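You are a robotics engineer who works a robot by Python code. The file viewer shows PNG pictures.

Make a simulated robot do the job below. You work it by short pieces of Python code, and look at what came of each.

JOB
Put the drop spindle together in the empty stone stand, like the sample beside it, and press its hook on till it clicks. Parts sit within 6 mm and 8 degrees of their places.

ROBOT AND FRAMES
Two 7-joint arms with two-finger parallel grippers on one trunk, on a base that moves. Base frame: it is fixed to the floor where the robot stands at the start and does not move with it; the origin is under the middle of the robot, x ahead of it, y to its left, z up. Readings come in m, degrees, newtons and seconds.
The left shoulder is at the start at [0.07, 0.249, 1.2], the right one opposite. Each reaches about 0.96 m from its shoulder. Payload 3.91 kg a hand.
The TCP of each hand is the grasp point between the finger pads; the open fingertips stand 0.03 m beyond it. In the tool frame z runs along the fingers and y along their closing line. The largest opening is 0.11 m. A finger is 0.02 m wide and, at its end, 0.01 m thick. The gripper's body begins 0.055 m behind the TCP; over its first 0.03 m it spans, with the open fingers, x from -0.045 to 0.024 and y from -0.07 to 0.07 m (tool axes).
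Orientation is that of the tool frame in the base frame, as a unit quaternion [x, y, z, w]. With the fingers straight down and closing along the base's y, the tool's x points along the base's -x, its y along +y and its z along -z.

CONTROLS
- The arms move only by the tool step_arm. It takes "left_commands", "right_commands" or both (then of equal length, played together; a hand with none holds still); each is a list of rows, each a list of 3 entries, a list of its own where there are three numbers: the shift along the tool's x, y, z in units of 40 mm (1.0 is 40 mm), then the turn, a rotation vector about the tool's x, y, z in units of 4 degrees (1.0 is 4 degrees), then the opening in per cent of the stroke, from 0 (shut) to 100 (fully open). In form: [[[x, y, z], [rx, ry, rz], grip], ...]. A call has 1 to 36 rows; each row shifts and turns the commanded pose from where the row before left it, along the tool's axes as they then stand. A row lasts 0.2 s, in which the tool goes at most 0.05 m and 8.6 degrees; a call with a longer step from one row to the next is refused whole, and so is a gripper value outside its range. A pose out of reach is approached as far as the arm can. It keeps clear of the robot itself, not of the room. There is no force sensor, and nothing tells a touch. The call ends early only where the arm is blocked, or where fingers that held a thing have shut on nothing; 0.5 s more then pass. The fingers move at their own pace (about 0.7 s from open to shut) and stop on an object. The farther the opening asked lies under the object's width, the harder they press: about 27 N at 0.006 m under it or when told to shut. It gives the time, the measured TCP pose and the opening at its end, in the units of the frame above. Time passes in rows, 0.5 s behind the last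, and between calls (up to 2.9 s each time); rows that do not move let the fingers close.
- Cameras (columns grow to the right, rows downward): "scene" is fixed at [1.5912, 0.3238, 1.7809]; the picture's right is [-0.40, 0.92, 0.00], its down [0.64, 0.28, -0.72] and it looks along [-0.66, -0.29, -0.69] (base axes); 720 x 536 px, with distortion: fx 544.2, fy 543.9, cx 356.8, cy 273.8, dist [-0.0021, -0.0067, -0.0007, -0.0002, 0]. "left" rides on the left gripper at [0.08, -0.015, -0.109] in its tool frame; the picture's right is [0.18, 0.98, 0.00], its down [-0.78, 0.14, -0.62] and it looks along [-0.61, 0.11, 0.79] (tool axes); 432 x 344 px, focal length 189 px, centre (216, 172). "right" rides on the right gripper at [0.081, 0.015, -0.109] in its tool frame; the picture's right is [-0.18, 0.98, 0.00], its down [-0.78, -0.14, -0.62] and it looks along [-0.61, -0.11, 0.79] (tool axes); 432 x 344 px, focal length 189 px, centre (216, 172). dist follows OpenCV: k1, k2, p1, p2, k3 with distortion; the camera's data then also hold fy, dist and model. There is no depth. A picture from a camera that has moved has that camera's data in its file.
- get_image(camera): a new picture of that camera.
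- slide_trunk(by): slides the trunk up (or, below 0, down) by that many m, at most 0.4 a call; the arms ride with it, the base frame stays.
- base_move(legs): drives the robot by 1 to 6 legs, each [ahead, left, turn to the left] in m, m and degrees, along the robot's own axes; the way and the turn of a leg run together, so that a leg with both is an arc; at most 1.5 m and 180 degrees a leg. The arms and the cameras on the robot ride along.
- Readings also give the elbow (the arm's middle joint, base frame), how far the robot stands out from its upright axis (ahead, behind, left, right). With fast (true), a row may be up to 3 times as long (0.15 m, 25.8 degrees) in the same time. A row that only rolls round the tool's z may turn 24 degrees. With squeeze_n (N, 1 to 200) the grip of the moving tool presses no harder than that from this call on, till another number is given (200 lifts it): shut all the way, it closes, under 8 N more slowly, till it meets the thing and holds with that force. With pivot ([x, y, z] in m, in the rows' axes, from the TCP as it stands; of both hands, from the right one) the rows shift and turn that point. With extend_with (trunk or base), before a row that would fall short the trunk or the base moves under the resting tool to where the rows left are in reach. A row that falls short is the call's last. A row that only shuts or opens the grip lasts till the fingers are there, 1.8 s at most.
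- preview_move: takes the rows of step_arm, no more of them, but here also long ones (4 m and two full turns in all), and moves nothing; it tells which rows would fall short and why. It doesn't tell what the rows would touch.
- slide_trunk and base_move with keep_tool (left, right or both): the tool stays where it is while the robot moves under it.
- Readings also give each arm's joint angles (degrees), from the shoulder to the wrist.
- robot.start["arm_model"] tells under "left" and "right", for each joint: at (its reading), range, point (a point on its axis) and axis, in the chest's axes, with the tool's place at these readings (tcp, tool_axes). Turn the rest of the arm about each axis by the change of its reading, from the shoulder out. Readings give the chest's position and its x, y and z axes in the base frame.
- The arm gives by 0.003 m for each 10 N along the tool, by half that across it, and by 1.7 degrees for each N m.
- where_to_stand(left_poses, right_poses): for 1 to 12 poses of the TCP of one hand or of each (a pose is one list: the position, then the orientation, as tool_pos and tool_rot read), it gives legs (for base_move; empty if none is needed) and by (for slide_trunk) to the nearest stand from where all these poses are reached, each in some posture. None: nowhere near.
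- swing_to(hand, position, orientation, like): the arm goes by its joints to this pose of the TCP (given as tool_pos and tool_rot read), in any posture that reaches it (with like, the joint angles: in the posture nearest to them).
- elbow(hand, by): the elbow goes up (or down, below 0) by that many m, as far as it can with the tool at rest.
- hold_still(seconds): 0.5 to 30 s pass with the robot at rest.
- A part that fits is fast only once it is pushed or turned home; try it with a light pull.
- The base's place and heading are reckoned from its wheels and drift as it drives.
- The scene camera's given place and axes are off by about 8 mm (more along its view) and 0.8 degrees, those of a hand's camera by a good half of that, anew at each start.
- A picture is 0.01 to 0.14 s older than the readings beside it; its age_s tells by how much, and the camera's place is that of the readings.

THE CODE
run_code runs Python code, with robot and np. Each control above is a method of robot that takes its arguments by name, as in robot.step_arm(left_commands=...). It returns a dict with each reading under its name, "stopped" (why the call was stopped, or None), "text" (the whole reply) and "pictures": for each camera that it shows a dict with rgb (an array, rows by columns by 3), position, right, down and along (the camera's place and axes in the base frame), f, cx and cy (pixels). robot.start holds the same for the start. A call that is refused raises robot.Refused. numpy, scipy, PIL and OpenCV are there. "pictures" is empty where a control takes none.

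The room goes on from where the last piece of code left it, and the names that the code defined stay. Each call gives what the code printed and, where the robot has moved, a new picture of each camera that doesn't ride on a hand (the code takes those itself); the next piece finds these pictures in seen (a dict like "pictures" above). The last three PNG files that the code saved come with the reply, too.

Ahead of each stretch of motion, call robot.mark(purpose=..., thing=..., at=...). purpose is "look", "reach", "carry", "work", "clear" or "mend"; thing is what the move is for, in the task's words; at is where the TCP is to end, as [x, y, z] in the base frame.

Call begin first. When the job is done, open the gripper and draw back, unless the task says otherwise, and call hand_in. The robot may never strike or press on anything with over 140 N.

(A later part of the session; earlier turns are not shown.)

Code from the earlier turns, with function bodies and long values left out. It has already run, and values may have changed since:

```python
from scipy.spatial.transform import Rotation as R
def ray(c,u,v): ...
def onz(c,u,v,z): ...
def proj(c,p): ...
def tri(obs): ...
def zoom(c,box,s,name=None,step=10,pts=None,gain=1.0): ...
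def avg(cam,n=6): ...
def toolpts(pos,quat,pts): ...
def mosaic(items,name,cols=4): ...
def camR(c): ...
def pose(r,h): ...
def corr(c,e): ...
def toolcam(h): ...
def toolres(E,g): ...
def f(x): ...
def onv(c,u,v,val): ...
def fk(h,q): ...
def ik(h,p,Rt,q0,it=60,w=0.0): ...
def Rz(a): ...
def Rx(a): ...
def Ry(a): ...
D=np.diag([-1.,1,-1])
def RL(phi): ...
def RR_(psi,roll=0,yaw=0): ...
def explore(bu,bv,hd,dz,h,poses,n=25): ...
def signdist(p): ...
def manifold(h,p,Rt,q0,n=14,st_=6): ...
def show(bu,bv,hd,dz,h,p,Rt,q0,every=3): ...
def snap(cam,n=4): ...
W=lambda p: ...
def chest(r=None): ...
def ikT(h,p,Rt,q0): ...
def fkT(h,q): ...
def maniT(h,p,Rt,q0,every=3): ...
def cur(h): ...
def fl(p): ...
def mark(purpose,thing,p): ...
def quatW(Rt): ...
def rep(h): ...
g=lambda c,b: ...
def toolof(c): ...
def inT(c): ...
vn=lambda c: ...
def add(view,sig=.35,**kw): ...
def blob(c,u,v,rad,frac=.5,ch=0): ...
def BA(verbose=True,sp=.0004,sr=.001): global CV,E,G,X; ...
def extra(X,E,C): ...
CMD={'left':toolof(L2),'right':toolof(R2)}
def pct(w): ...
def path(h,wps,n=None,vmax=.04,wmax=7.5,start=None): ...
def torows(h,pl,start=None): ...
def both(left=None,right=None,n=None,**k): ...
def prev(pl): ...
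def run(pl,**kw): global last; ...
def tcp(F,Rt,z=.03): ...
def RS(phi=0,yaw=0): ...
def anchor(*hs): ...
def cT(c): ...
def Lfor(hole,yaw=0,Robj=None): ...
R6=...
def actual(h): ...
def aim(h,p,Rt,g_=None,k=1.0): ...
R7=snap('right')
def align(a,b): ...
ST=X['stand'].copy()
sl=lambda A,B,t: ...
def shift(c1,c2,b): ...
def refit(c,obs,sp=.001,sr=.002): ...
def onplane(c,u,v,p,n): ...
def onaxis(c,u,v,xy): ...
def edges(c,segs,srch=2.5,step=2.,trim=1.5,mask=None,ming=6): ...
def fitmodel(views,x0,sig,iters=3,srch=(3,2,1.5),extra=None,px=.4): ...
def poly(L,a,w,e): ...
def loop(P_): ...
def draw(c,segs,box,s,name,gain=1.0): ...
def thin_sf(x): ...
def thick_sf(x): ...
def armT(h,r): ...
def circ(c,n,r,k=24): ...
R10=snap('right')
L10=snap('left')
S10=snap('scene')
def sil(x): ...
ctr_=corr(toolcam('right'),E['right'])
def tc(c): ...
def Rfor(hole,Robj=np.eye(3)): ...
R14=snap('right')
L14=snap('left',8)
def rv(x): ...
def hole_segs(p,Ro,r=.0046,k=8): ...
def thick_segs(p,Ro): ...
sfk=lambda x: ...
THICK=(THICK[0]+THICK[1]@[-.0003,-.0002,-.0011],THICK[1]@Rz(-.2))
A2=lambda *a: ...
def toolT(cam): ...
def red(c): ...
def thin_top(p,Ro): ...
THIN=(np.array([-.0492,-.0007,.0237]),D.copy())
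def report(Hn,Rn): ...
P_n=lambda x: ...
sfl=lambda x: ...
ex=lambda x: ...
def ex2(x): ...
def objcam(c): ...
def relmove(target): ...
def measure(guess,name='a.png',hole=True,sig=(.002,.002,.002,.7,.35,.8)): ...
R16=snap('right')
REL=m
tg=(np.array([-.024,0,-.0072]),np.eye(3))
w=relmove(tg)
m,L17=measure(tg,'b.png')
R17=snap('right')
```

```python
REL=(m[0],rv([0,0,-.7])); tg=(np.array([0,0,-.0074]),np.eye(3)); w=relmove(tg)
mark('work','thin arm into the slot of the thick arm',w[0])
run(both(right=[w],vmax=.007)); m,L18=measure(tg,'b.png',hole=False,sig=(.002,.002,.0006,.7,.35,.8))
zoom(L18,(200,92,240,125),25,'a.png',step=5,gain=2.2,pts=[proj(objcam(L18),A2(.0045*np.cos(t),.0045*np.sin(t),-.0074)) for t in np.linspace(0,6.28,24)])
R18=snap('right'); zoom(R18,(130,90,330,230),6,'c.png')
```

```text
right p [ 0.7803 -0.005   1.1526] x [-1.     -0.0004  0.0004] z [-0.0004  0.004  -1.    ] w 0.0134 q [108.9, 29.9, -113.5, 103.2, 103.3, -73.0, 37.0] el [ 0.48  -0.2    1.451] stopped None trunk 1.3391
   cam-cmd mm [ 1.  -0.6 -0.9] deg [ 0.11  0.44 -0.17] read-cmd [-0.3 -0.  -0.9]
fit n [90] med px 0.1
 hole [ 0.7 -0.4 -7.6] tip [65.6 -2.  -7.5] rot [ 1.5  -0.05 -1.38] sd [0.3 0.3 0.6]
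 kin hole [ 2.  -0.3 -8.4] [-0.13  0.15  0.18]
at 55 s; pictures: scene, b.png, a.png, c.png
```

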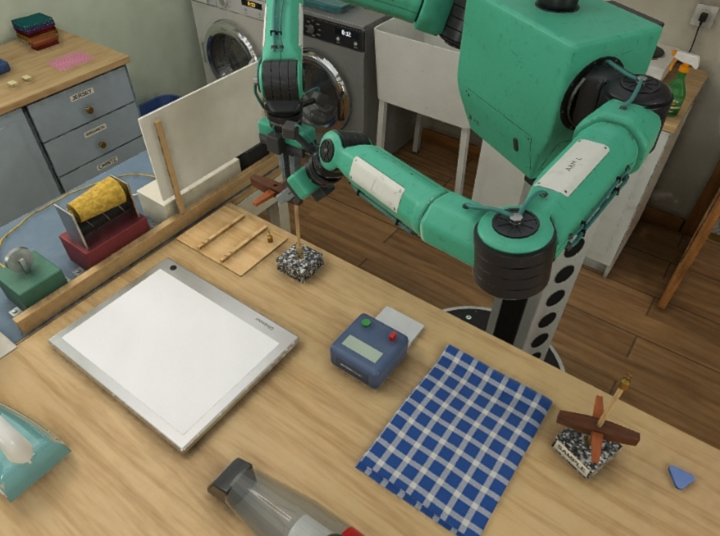

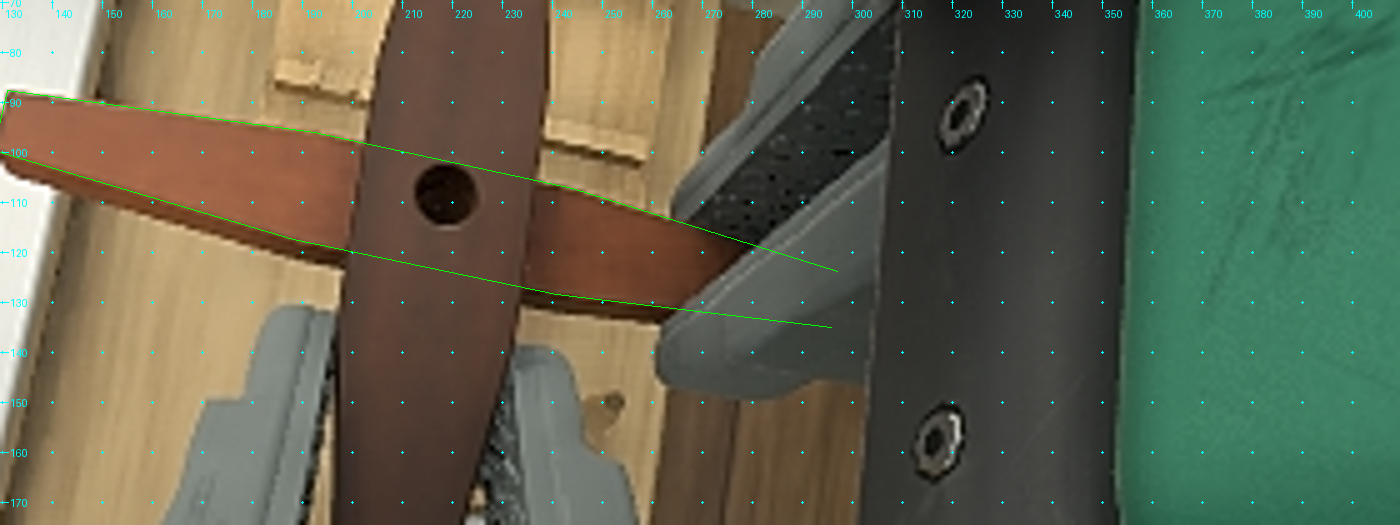

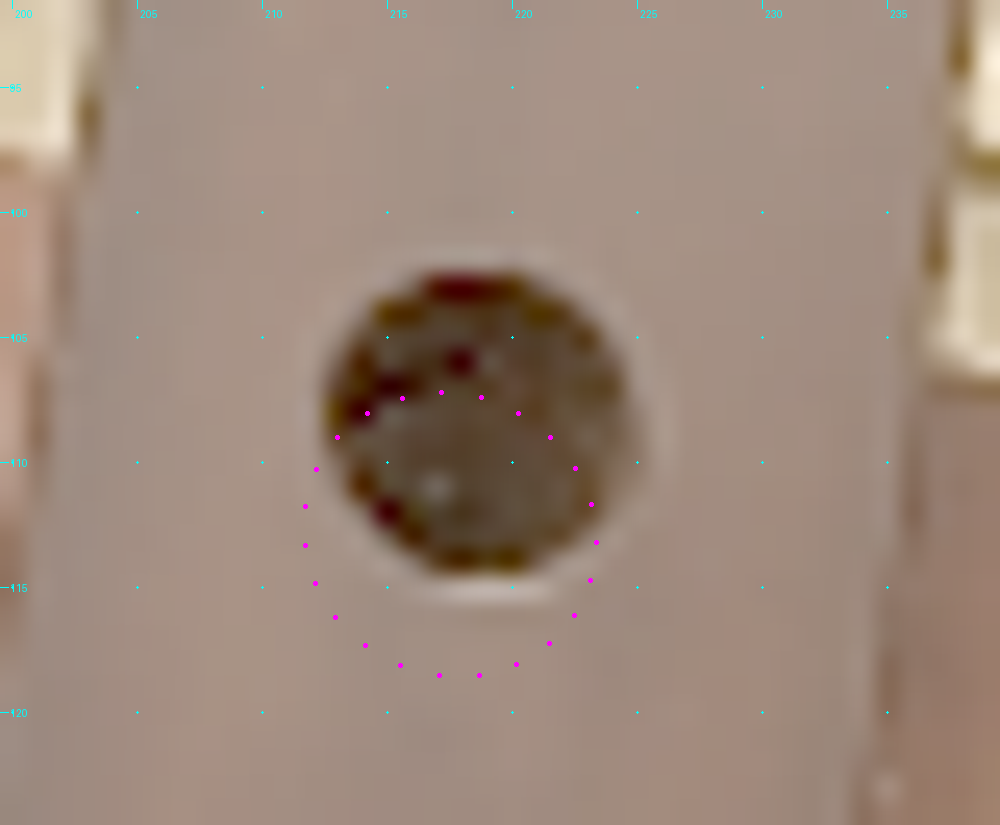

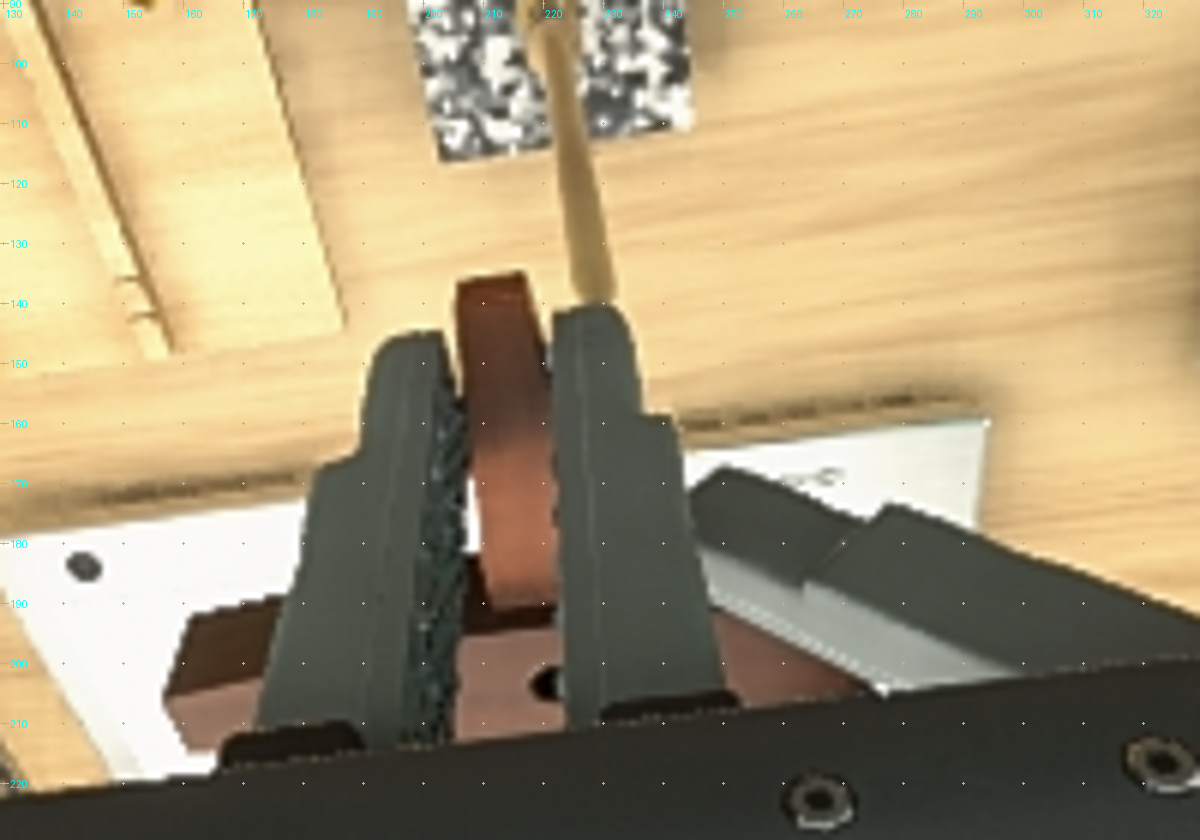

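```python
c7=refit(R7,[(X['dot'],A2(*blob(R7,356.5,164.3,13)[:2]),.3),(X['railb2'],A2(237.2,95.8),.6),(X['rail2']+[0,0,.001],A2(37.5,138.5),1)])
print('stem base',tri([(c7,18,74.2),(CV['R6'],63.5,67.7),(cT(R10),417,96.5),(CV['L5'],299.3,54.3)]))
for z in (.897,.899): print('rim',z,[np.round(onz(c7,*uv,z),4).tolist() for uv in [(8.5,66),(15,59.7),(29,67),(35.7,79),(28,85.4),(17,80)]])
print('base',[np.round(onz(c7,*uv,.8838),4).tolist() for uv in [(35,56.3),(45,61.5),(51.5,73),(49,78.5)]])
print('hook end',tri([(c7,9.5,85),(CV['R6'],59.5,75.8),(cT(R14),168,133)]))
mosaic([(R6,66,66,22,10,1),(R14,170,130,11,20,1),(R17,158,99,11,20,1),(R16,168,122,11,20,1),(L14,248,152,11,20,1),(L18,250,152,11,20,1)],'a.png',3)
zoom(S10,(280,185,315,220),25,'b.png',step=5); zoom(L10,(380,0,432,40),20,'c.png',step=5)
```

```text
blob 356.69 164.54 d 16.88
refit [-0.3 -0.7 -1.1  0.5 -0.4  0.2] [ 0.   0.1  0.1 -0.5 -0.4 -0.1]
stem base (array([ 0.7626, -0.1131,  0.9027]), [0.4, 0.4, 0.4, 0.5])
rim 0.897 [[0.7555, -0.1079, 0.897], [0.7622, -0.1058, 0.897], [0.7673, -0.1108, 0.897], [0.7661, -0.1174, 0.897], [0.7583, -0.1197, 0.897], [0.754, -0.1156, 0.897]]
rim 0.899 [[0.7575, -0.108, 0.899], [0.7641, -0.1059, 0.899], [0.7691, -0.1108, 0.899], [0.7679, -0.1173, 0.899], [0.7602, -0.1196, 0.899], [0.756, -0.1155, 0.899]]
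base [[0.7642, -0.1061, 0.8838], [0.7684, -0.1099, 0.8838], [0.7677, -0.1167, 0.8838], [0.7635, -0.1194, 0.8838]]
hook end (array([ 0.7602, -0.1168,  0.9094]), [0.3, 0.3, 0.0])
at 55 s; pictures: a.png, b.png, c.png
```

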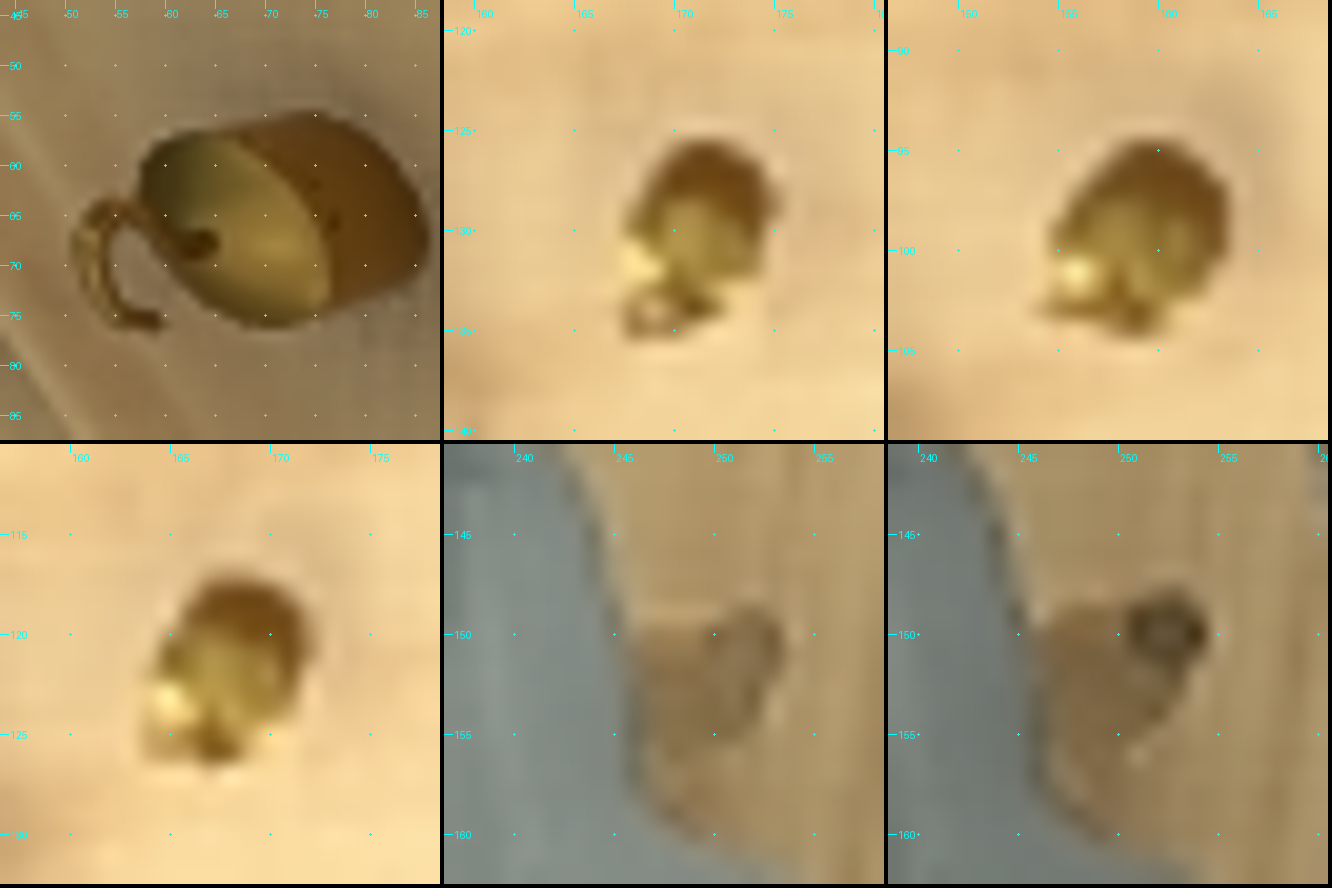

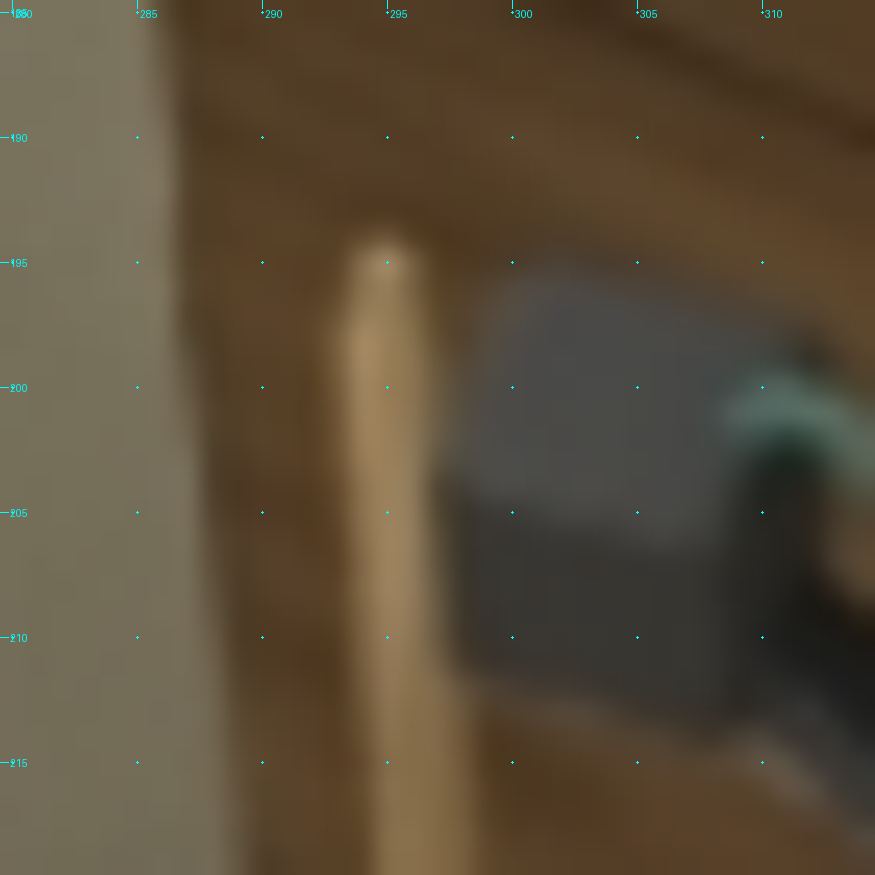

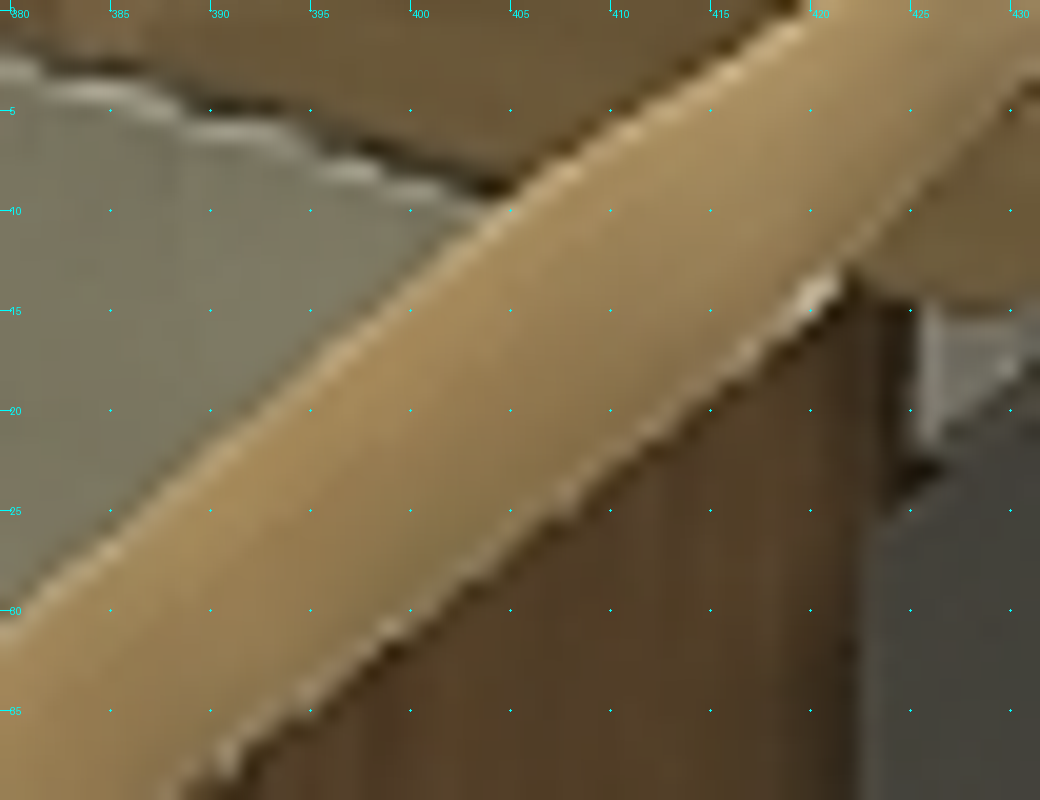

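```python
p0,R0_=CMD['right']; CAP=np.array([.7625,-.1128,.8838]); RC=RR_(0,0,0)
mark('clear','thin arm of the spindle',p0+[-.04,0,.005])
ok=run(dict(right=[(p0,R0_,pct(.030)),(p0+[-.015,0,.002],R0_,pct(.030)),(p0+[-.04,0,.005],R0_,pct(.030))]))
pre=CAP+[0,0,.03+.045]
pl=both(right=[([.732,-.095,1.12],RC,pct(.034)),([.755,-.113,1.02],RC,None),(pre,RC,None)])
mark('reach','hook of the spindle',pre)
if ok and prev(pl): run(pl)
m,L19=measure((np.array([0,0,-.008]),rv([0,0,-1])),'b.png',hole=False,sig=(.002,.002,.0006,.7,.35,1.5))
R19=snap('right'); zoom(R19,(0,0,432,240),3,'c.png',step=20,pts=[proj(cT(R19),CAP+[0,0,z]) for z in (0,.015,.019)]); zoom(L19,(0,0,432,240),3,'a.png',step=20)
```

```text
right p [ 0.7406 -0.005   1.1569] x [-1.     -0.0004 -0.0016] z [ 0.0016  0.0042 -1.    ] w 0.0306 q [111.3, 34.1, -114.9, 110.6, 102.5, -72.3, 39.8] el [ 0.452 -0.216  1.456] stopped None trunk 1.3395
   cam-cmd mm [ 0.5  0.5 -2.2] deg [ 0.09  0.42 -0.21] read-cmd [-0.1 -0.1 -1.6]
preview 9 every row is in reach
right p [ 0.7619 -0.1103  0.9579] x [-1.     -0.0024  0.0022] z [-0.0022  0.0018 -1.    ] w 0.0334 q [92.5, 34.6, -122.9, 92.0, 91.0, -58.6, 25.6] el [ 0.464 -0.227  1.346] stopped None trunk 1.3392
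   cam-cmd mm [-0.9  0.4 -0.7] deg [-0.02  0.29  0.15] read-cmd [-0.6  2.5 -0.9]
fit n [90] med px 0.13
 hole [ 0.3 -0.5 -8. ] tip [65.3 -1.2 -8. ] rot [ 1.36  0.03 -0.61] sd [0.3 0.3 0.6]
 kin hole [ -17.8 -107.8 -203.3] [-0.31  0.4   0.23]
at 59 s; pictures: scene, b.png, c.png, a.png
```

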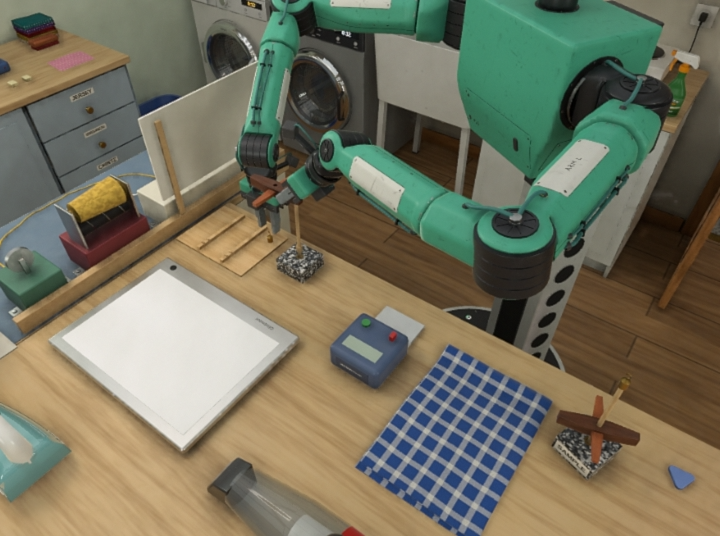

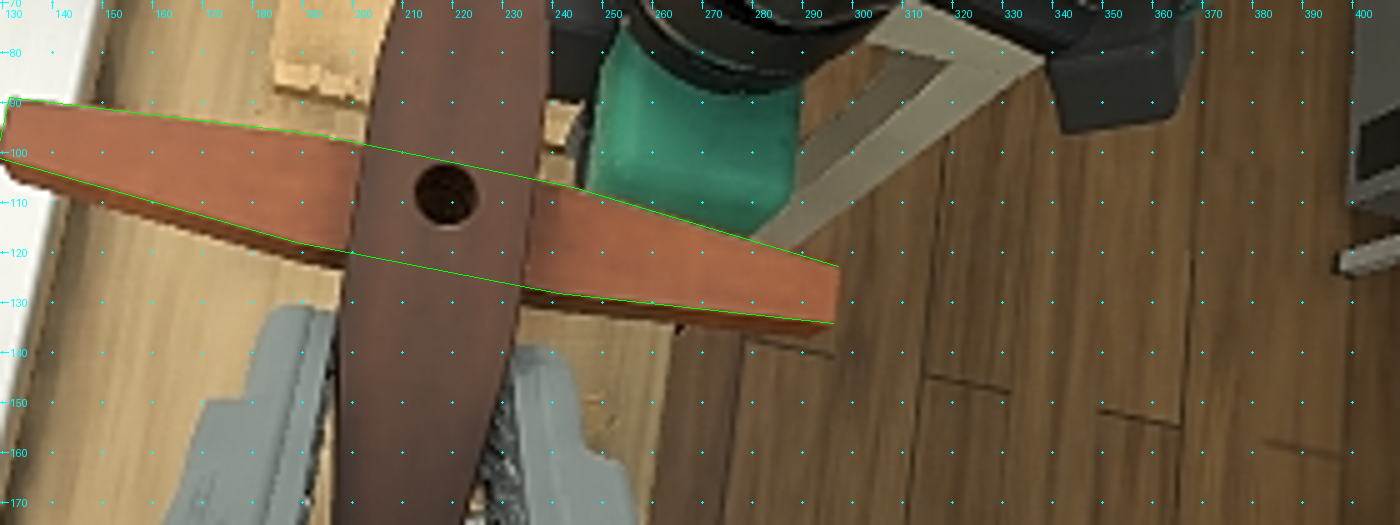

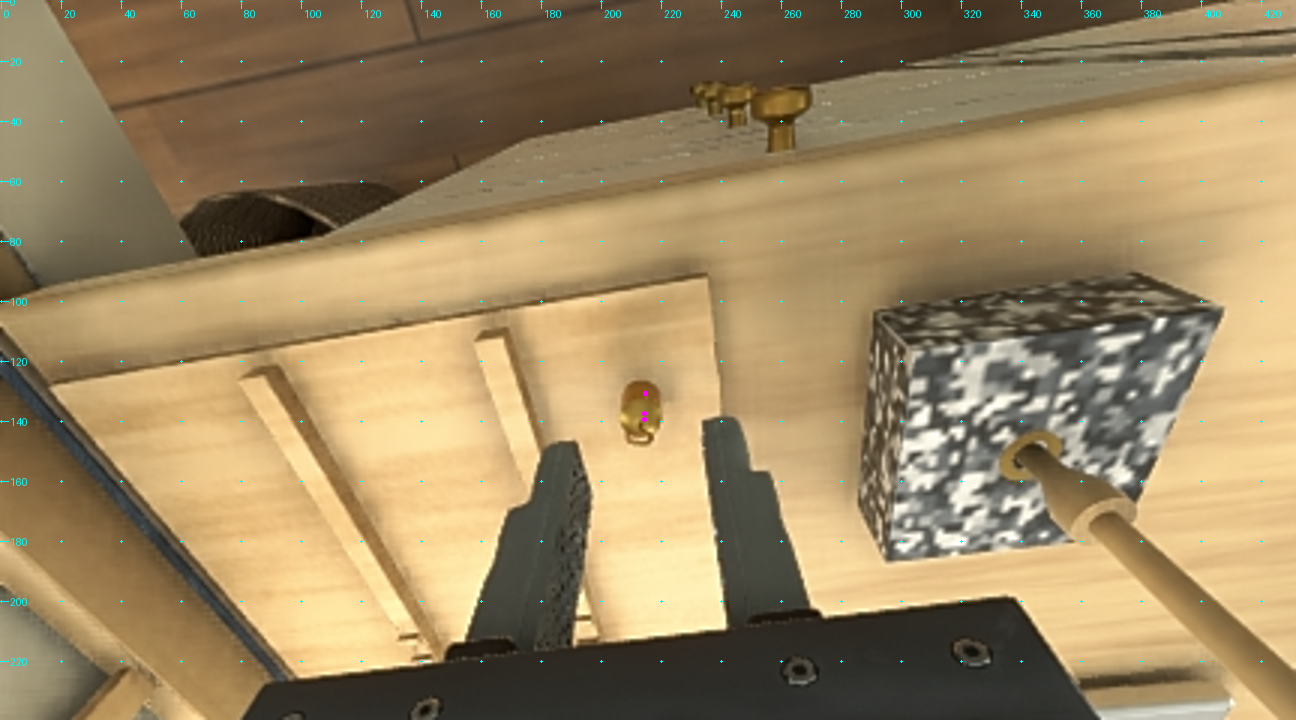

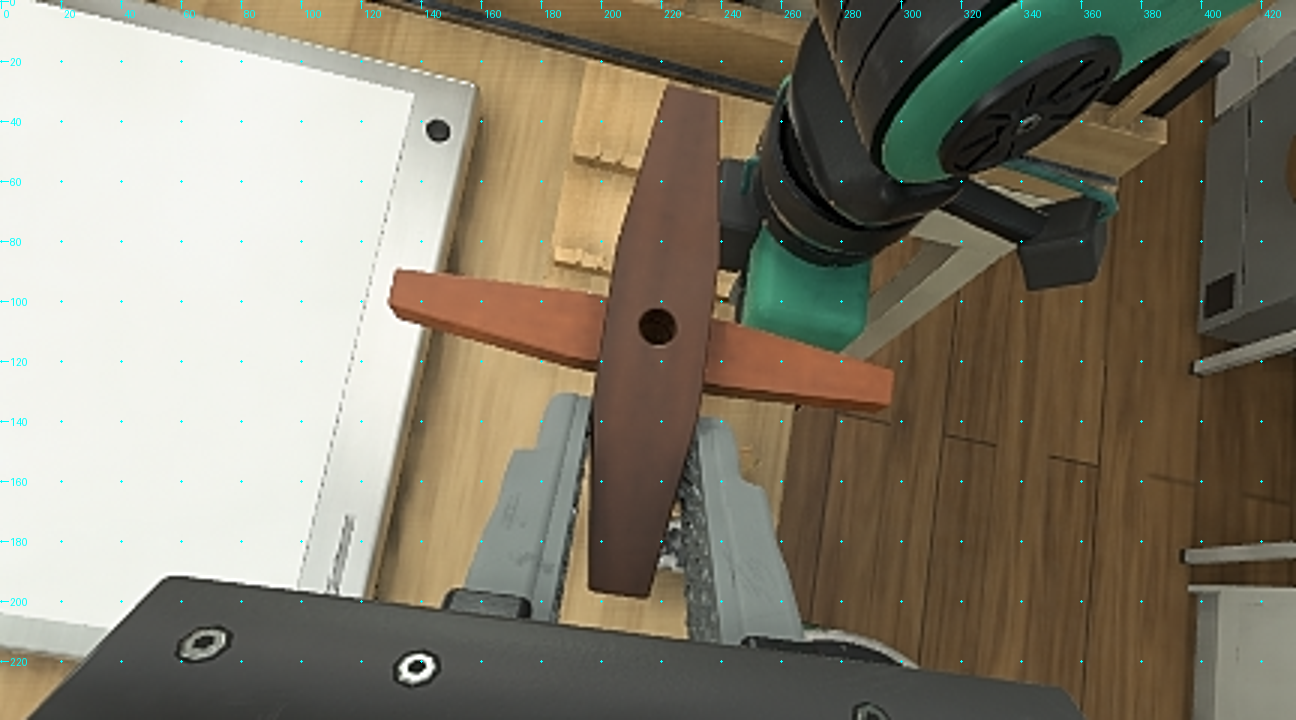

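```python
def cap_sil(cam,p,Ro=np.eye(3),r=.007,h=.015,k=7):
    """silhouette of the cap's cylinder; p = centre of its bottom"""
    d=Ro.T@(cam['position']-p); a0=np.arctan2(d[1],d[0]); da=np.arccos(r/np.hypot(d[0],d[1]))
    lo=[p+Ro@[r*np.cos(a),r*np.sin(a),0] for a in np.linspace(a0-da,a0+da,k)]
    hi=[p+Ro@[r*np.cos(a),r*np.sin(a),h] for a in np.linspace(a0+da,a0+2*np.pi-da,k)]
    return loop(lo+hi)
c=cT(R19)
xc,sd=fitmodel([(c,lambda x:cap_sil(c,x,r=.0073,k=4),lambda p:p[1]>141)],CAP+[.001,-.001,0],[.002,.002,.0005],srch=(2,1.5,1.2)); print(xc,sd)
draw(c,cap_sil(c,xc),np.array((190,115,240,155)),20,'a.png'); print(toolof(R19))
```

```text
fit n [16] med px 0.18
[ 0.7641 -0.1143  0.8838] [0.0003 0.0002 0.0005]
(array([ 0.7616, -0.1124,  0.9581]), array([[-1.    , -0.0027, -0.0051],
       [-0.0027,  1.    , -0.0003],
       [ 0.0051, -0.0003, -1.    ]]))
at 59 s; pictures: a.png
```

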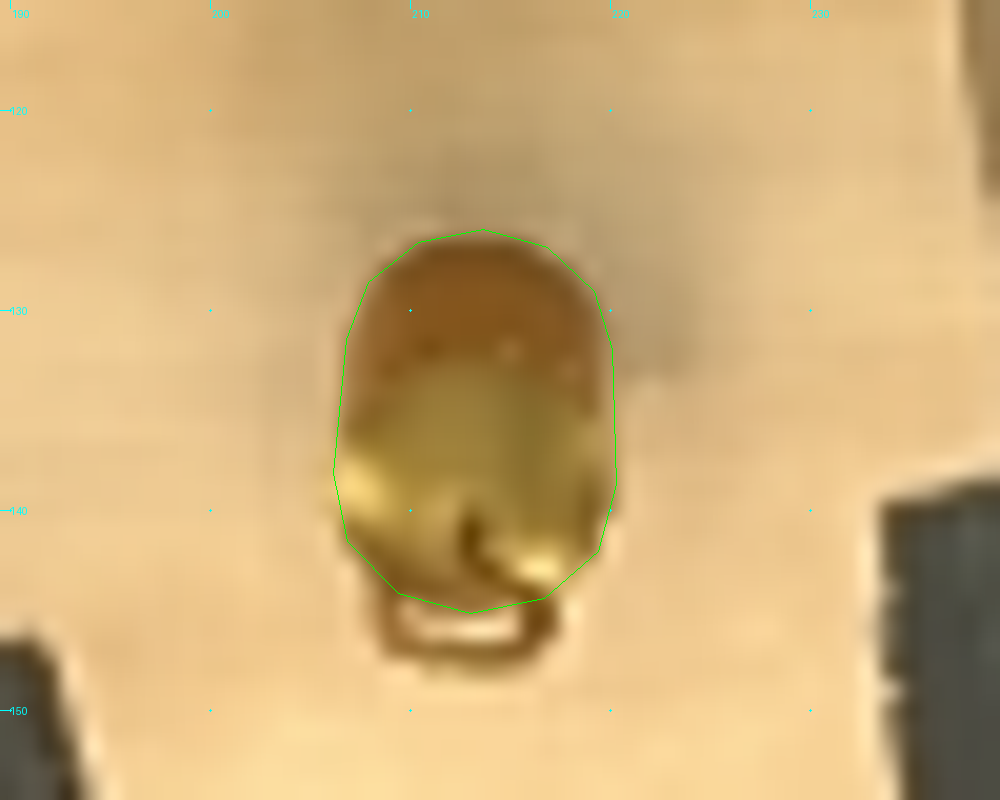

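```python
pc=np.array([.7642,-.1141,.9168])
mark('reach','hook of the spindle',pc)
pl=both(right=[(pc,RC,pct(.032))],vmax=.018); pl['right'].append((pc,RC,0)); run(pl)
R20=snap('right'); pR,RRt=toolof(R20); CAPT=RRt.T@(np.r_[pR[:2],.8838]-pR); print(CAPT)
draw(tc(R20),cap_sil(ctr_,CAPT,D),np.array((185,125,245,185)),16,'a.png',1.5)
cl18=refit(L18,[(X['dot'],A2(*blob(L18,146,43,6)[:2]),.15),(X['railb1'],A2(191,51.6),.7)])
TOP,res_=tri([(cl18,252.4,149.8),(CV['S0'],295,195)]); print(TOP,res_,onz(cl18,252.4,149.8,1.095),onz(cT(L18),252.4,149.8,1.095))
```

```text
right p [ 0.7649 -0.1137  0.9165] x [-1.     -0.0024  0.0042] z [-0.0042  0.0015 -1.    ] w 0.0126 q [87.9, 33.1, -122.8, 87.9, 89.3, -56.1, 24.6] el [ 0.472 -0.223  1.316] stopped None trunk 1.3392
   cam-cmd mm [-1.5  0.  -0.8] deg [0.1  0.31 0.13] read-cmd [ 0.7  0.4 -0.3]
[-0.0002 -0.0001  0.0322]
blob 145.96 42.3 d 7.52
refit [-0.   0.2  0.1 -0.3  0.2 -0.4] [-0.1  0.3  0.4 -1.2]
[0.788  0.0082 1.0936] [0.2, 0.2] [0.7883 0.0088 1.095 ] [0.7883 0.0086 1.095 ]
at 60 s; pictures: scene, a.png
```

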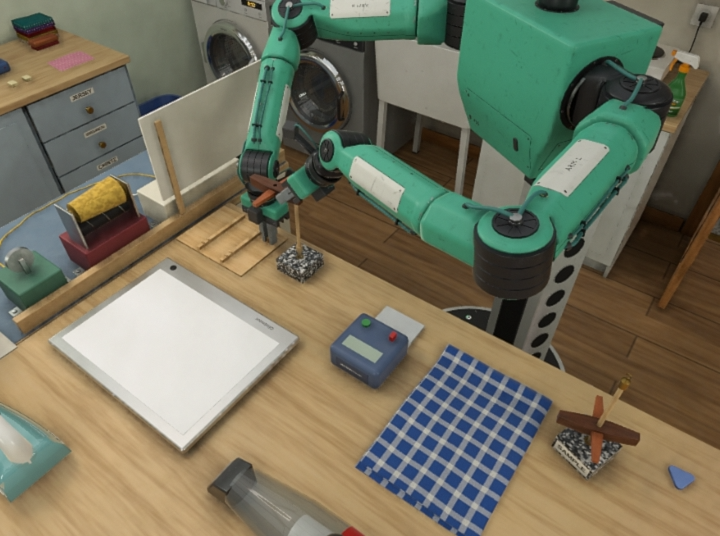

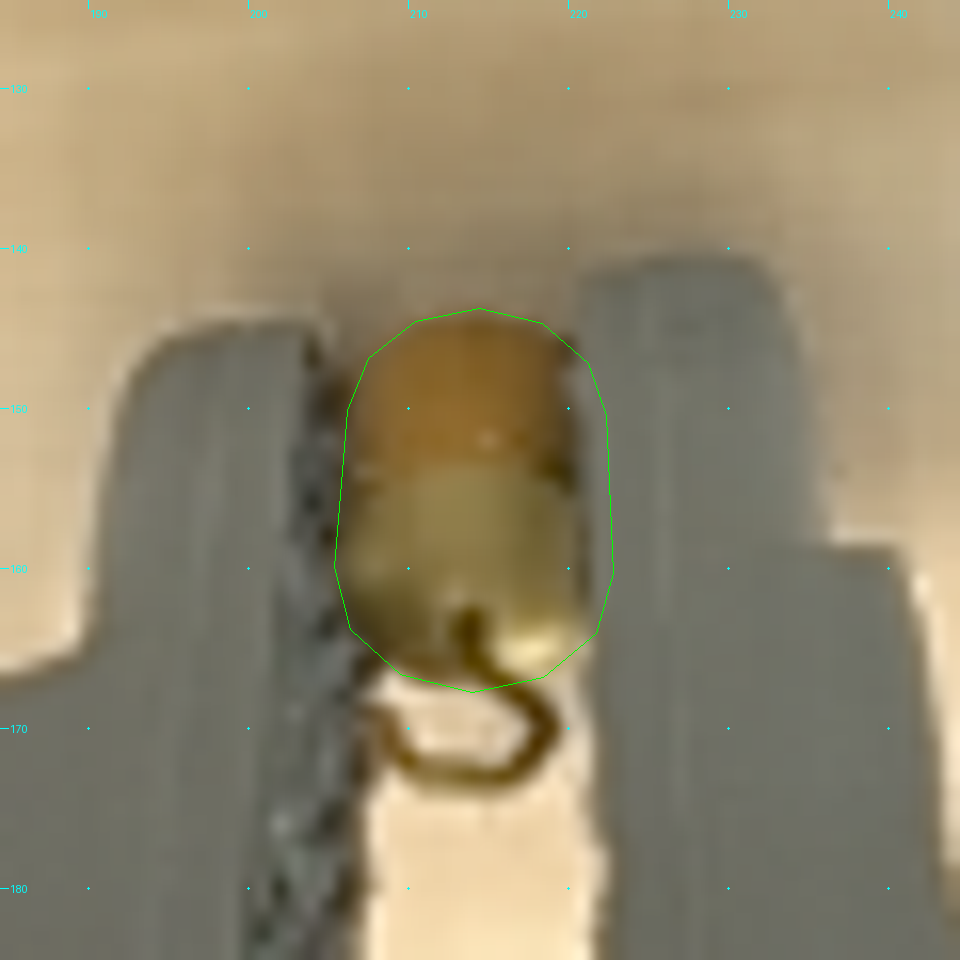

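```python
pL,RLt=toolT(cl18); Ho=pL+RLt@THICK[0]; Ro=RLt@THICK[1]; print(Ho,np.degrees(R.from_matrix(Ro).as_rotvec()))
TOP=np.array([.7881,.0084,1.094]); Ht=TOP+[0,0,.028]
pl0,Rl0=CMD['left']; p0,R0_=CMD['right']; pLn=pl0+Ht-Ho
pl=both(left=[(pLn,Rl0,0)],right=[(p0+[-.003,-.002,.035],RC,0),([.735,-.125,1.02],RC,0),([.73,-.125,1.15],RC,0)])
mark('carry','crossed arms of the spindle',pLn)
if prev(pl): run(pl)
m,L21=measure((np.array([0,0,-.008]),rv([0,0,-1])),'b.png',hole=False,sig=(.002,.002,.0006,.7,.35,1.5))
R21=snap('right'); S21=snap('scene')
pL,RLt=toolof(L21); Ho=pL+RLt@THICK[0]; Ro=RLt@THICK[1]; print(Ho)
draw(cT(R21),thick_segs(Ho,Ro)+hole_segs(Ho,Ro)+[(ST,TOP)],np.array((180,60,432,230)),5,'a.png')
draw(cT(L21),[(ST,TOP)],np.array((80,0,340,230)),5,'c.png')
```

```text
[ 0.8289 -0.0057  1.1372] [ 0.4074 -0.1191  0.0038]
preview 8 every row is in reach
left p [0.7889 0.052  1.1285] x [ 0.0016 -0.7142  0.7   ] z [ 0.0074 -0.6999 -0.7142] w 0.0246 q [83.3, 28.6, -94.1, 114.8, -125.0, 48.1, 38.8] el [0.934 0.524 1.297] stopped None trunk 1.3394
   cam-cmd mm [-2.2  0.7  0.8] deg [ 0.19 -0.06  0.08] read-cmd [-0.3  0.3  0.1]
right p [ 0.732  -0.1259  1.1496] x [-1.     -0.0024  0.0042] z [-0.0042  0.0015 -1.    ] w 0.0126 q [110.8, 44.0, -117.7, 103.0, 101.9, -74.6, 22.8] el [ 0.394 -0.244  1.436] stopped None trunk 1.3394
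   cam-cmd mm [ 0.6 -1.5 -1.3] deg [-0.01  0.41  0.11] read-cmd [ 2.  -0.9 -0.4]
fit n [91] med px 0.11
 hole [ 0.5 -0.6 -8.1] tip [65.4 -1.3 -8.1] rot [ 1.26  0.04 -0.65] sd [0.3 0.3 0.6]
 kin hole [  -7.4 -134.7    2.8] [-0.2   0.47  0.23]
[0.7874 0.0076 1.1224]
at 63 s; pictures: scene, b.png, a.png, c.png
```

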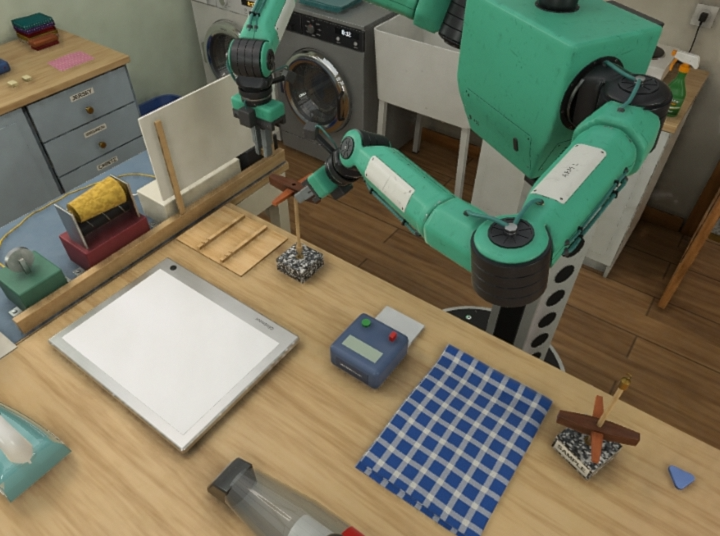

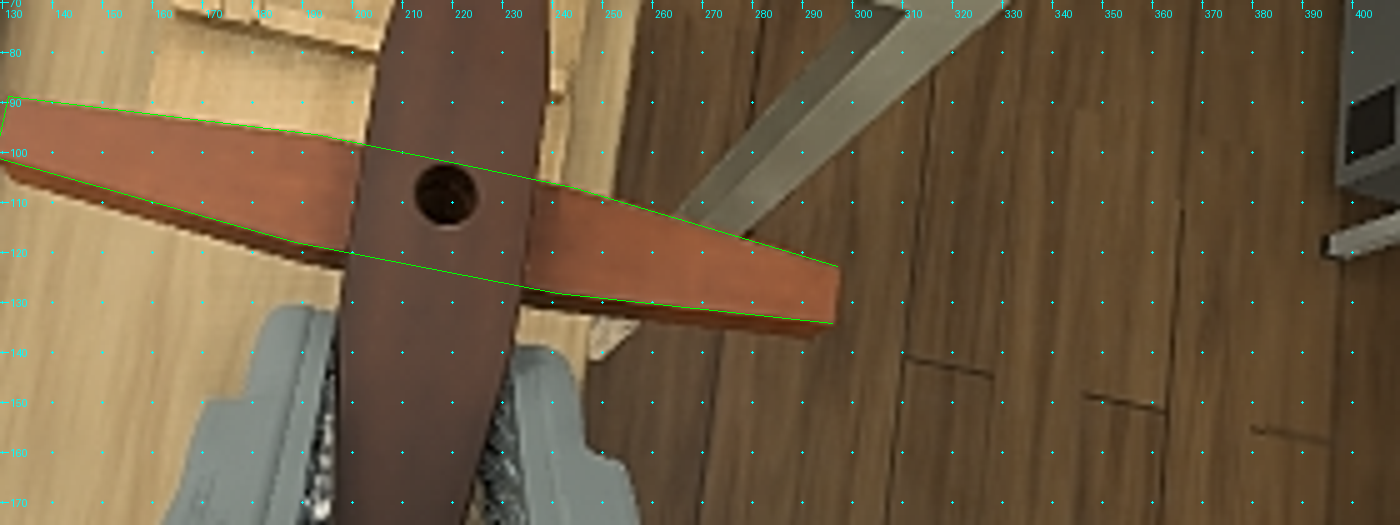

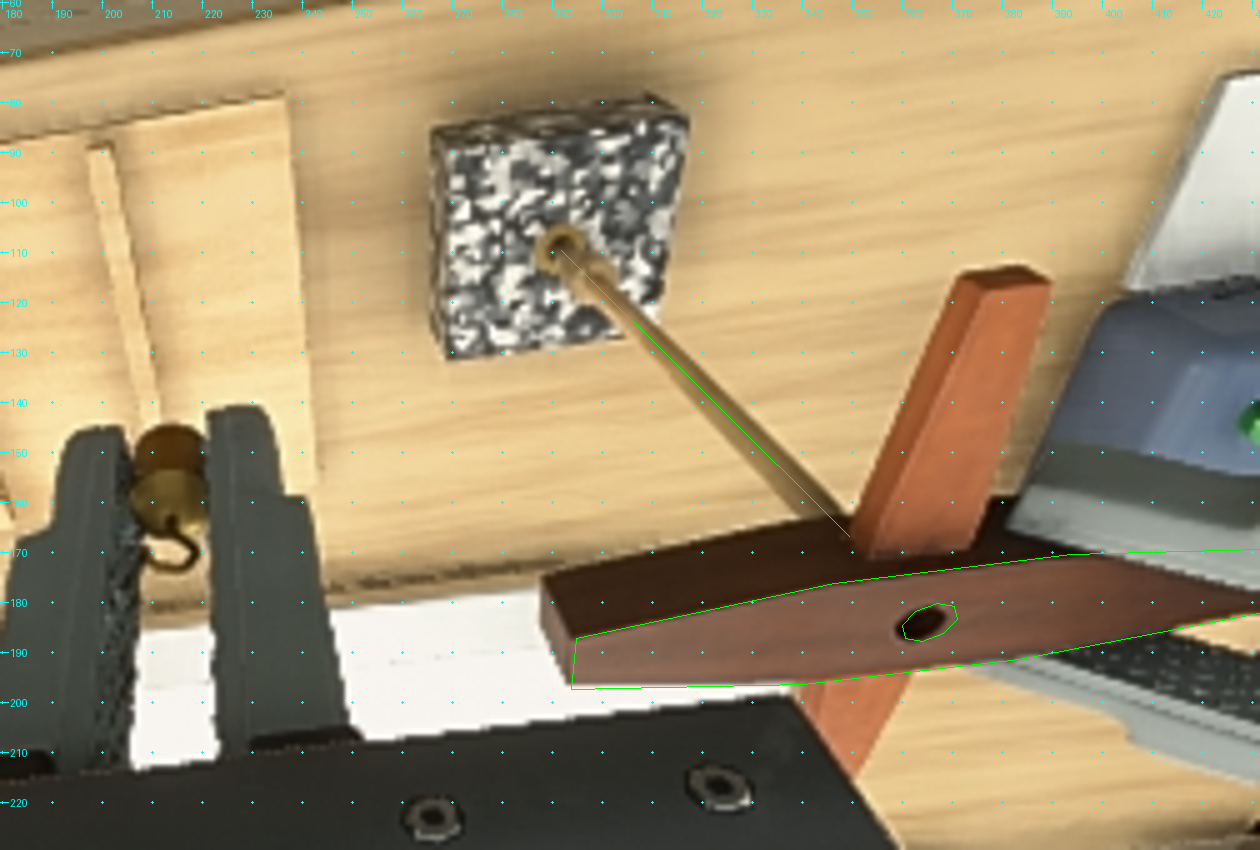

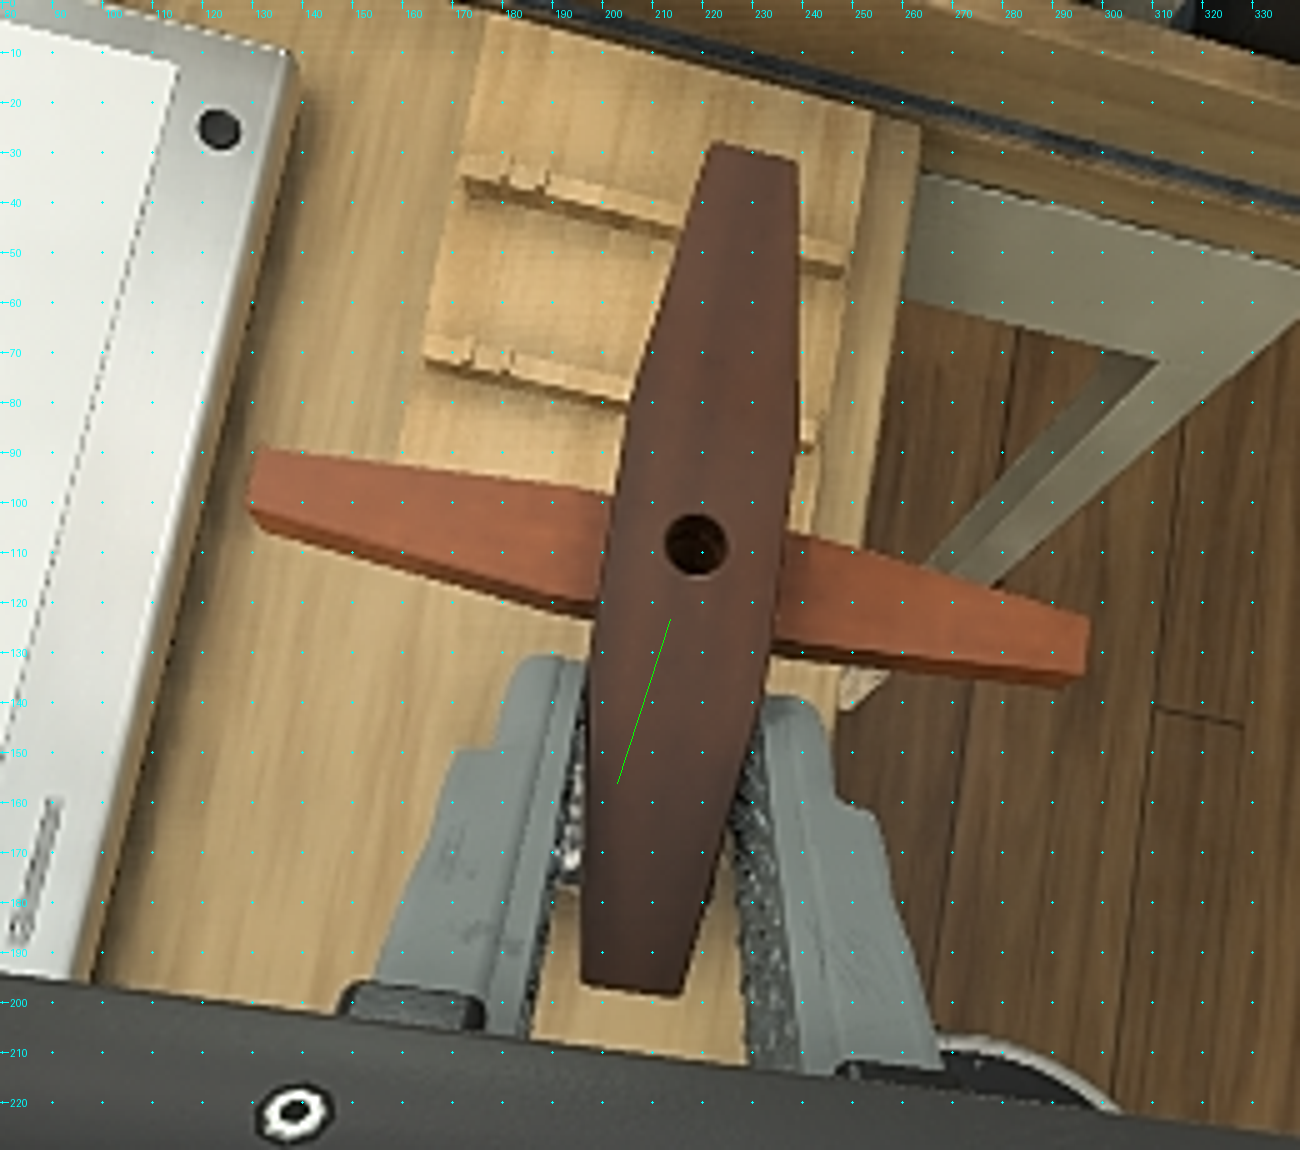

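```python
pl0,Rl0=CMD['left']; p1=pl0+[.0004,.0008,-.008]; p2=pl0+[.0005,.0002,-.034]
mark('work','crossed arms onto the shaft',p2)
run(both(left=[(p1,Rl0,0),(p2,Rl0,0)],vmax=.007))
m,L22=measure((np.array([0,0,-.008]),rv([0,0,-1])),'b.png',hole=False,sig=(.002,.002,.0006,.7,.35,1.5))
R22=snap('right'); zoom(R22,(180,60,432,230),5,'a.png'); pL,RLt=toolof(L22); Ho=pL+RLt@THICK[0]; print(Ho)
```

```text
left p [0.7887 0.0527 1.0928] x [ 0.0001 -0.7139  0.7003] z [ 0.0068 -0.7003 -0.7138] w 0.0246 q [79.8, 28.4, -95.8, 113.5, -129.6, 46.2, 39.4] el [0.93  0.526 1.276] stopped None trunk 1.3401
   cam-cmd mm [-1.   2.  -0.6] deg [ 0.2  -0.12  0.04] read-cmd [-1.1  0.7 -1.6]
fit n [91] med px 0.14
 hole [ 0.5 -0.6 -8.2] tip [65.5 -1.3 -8.2] rot [ 1.21  0.03 -0.65] sd [0.3 0.3 0.6]
 kin hole [  -9.  -136.3   38.1] [-0.21  0.53  0.26]
[0.789  0.0091 1.0869]
at 65 s; pictures: scene, b.png, a.png
```

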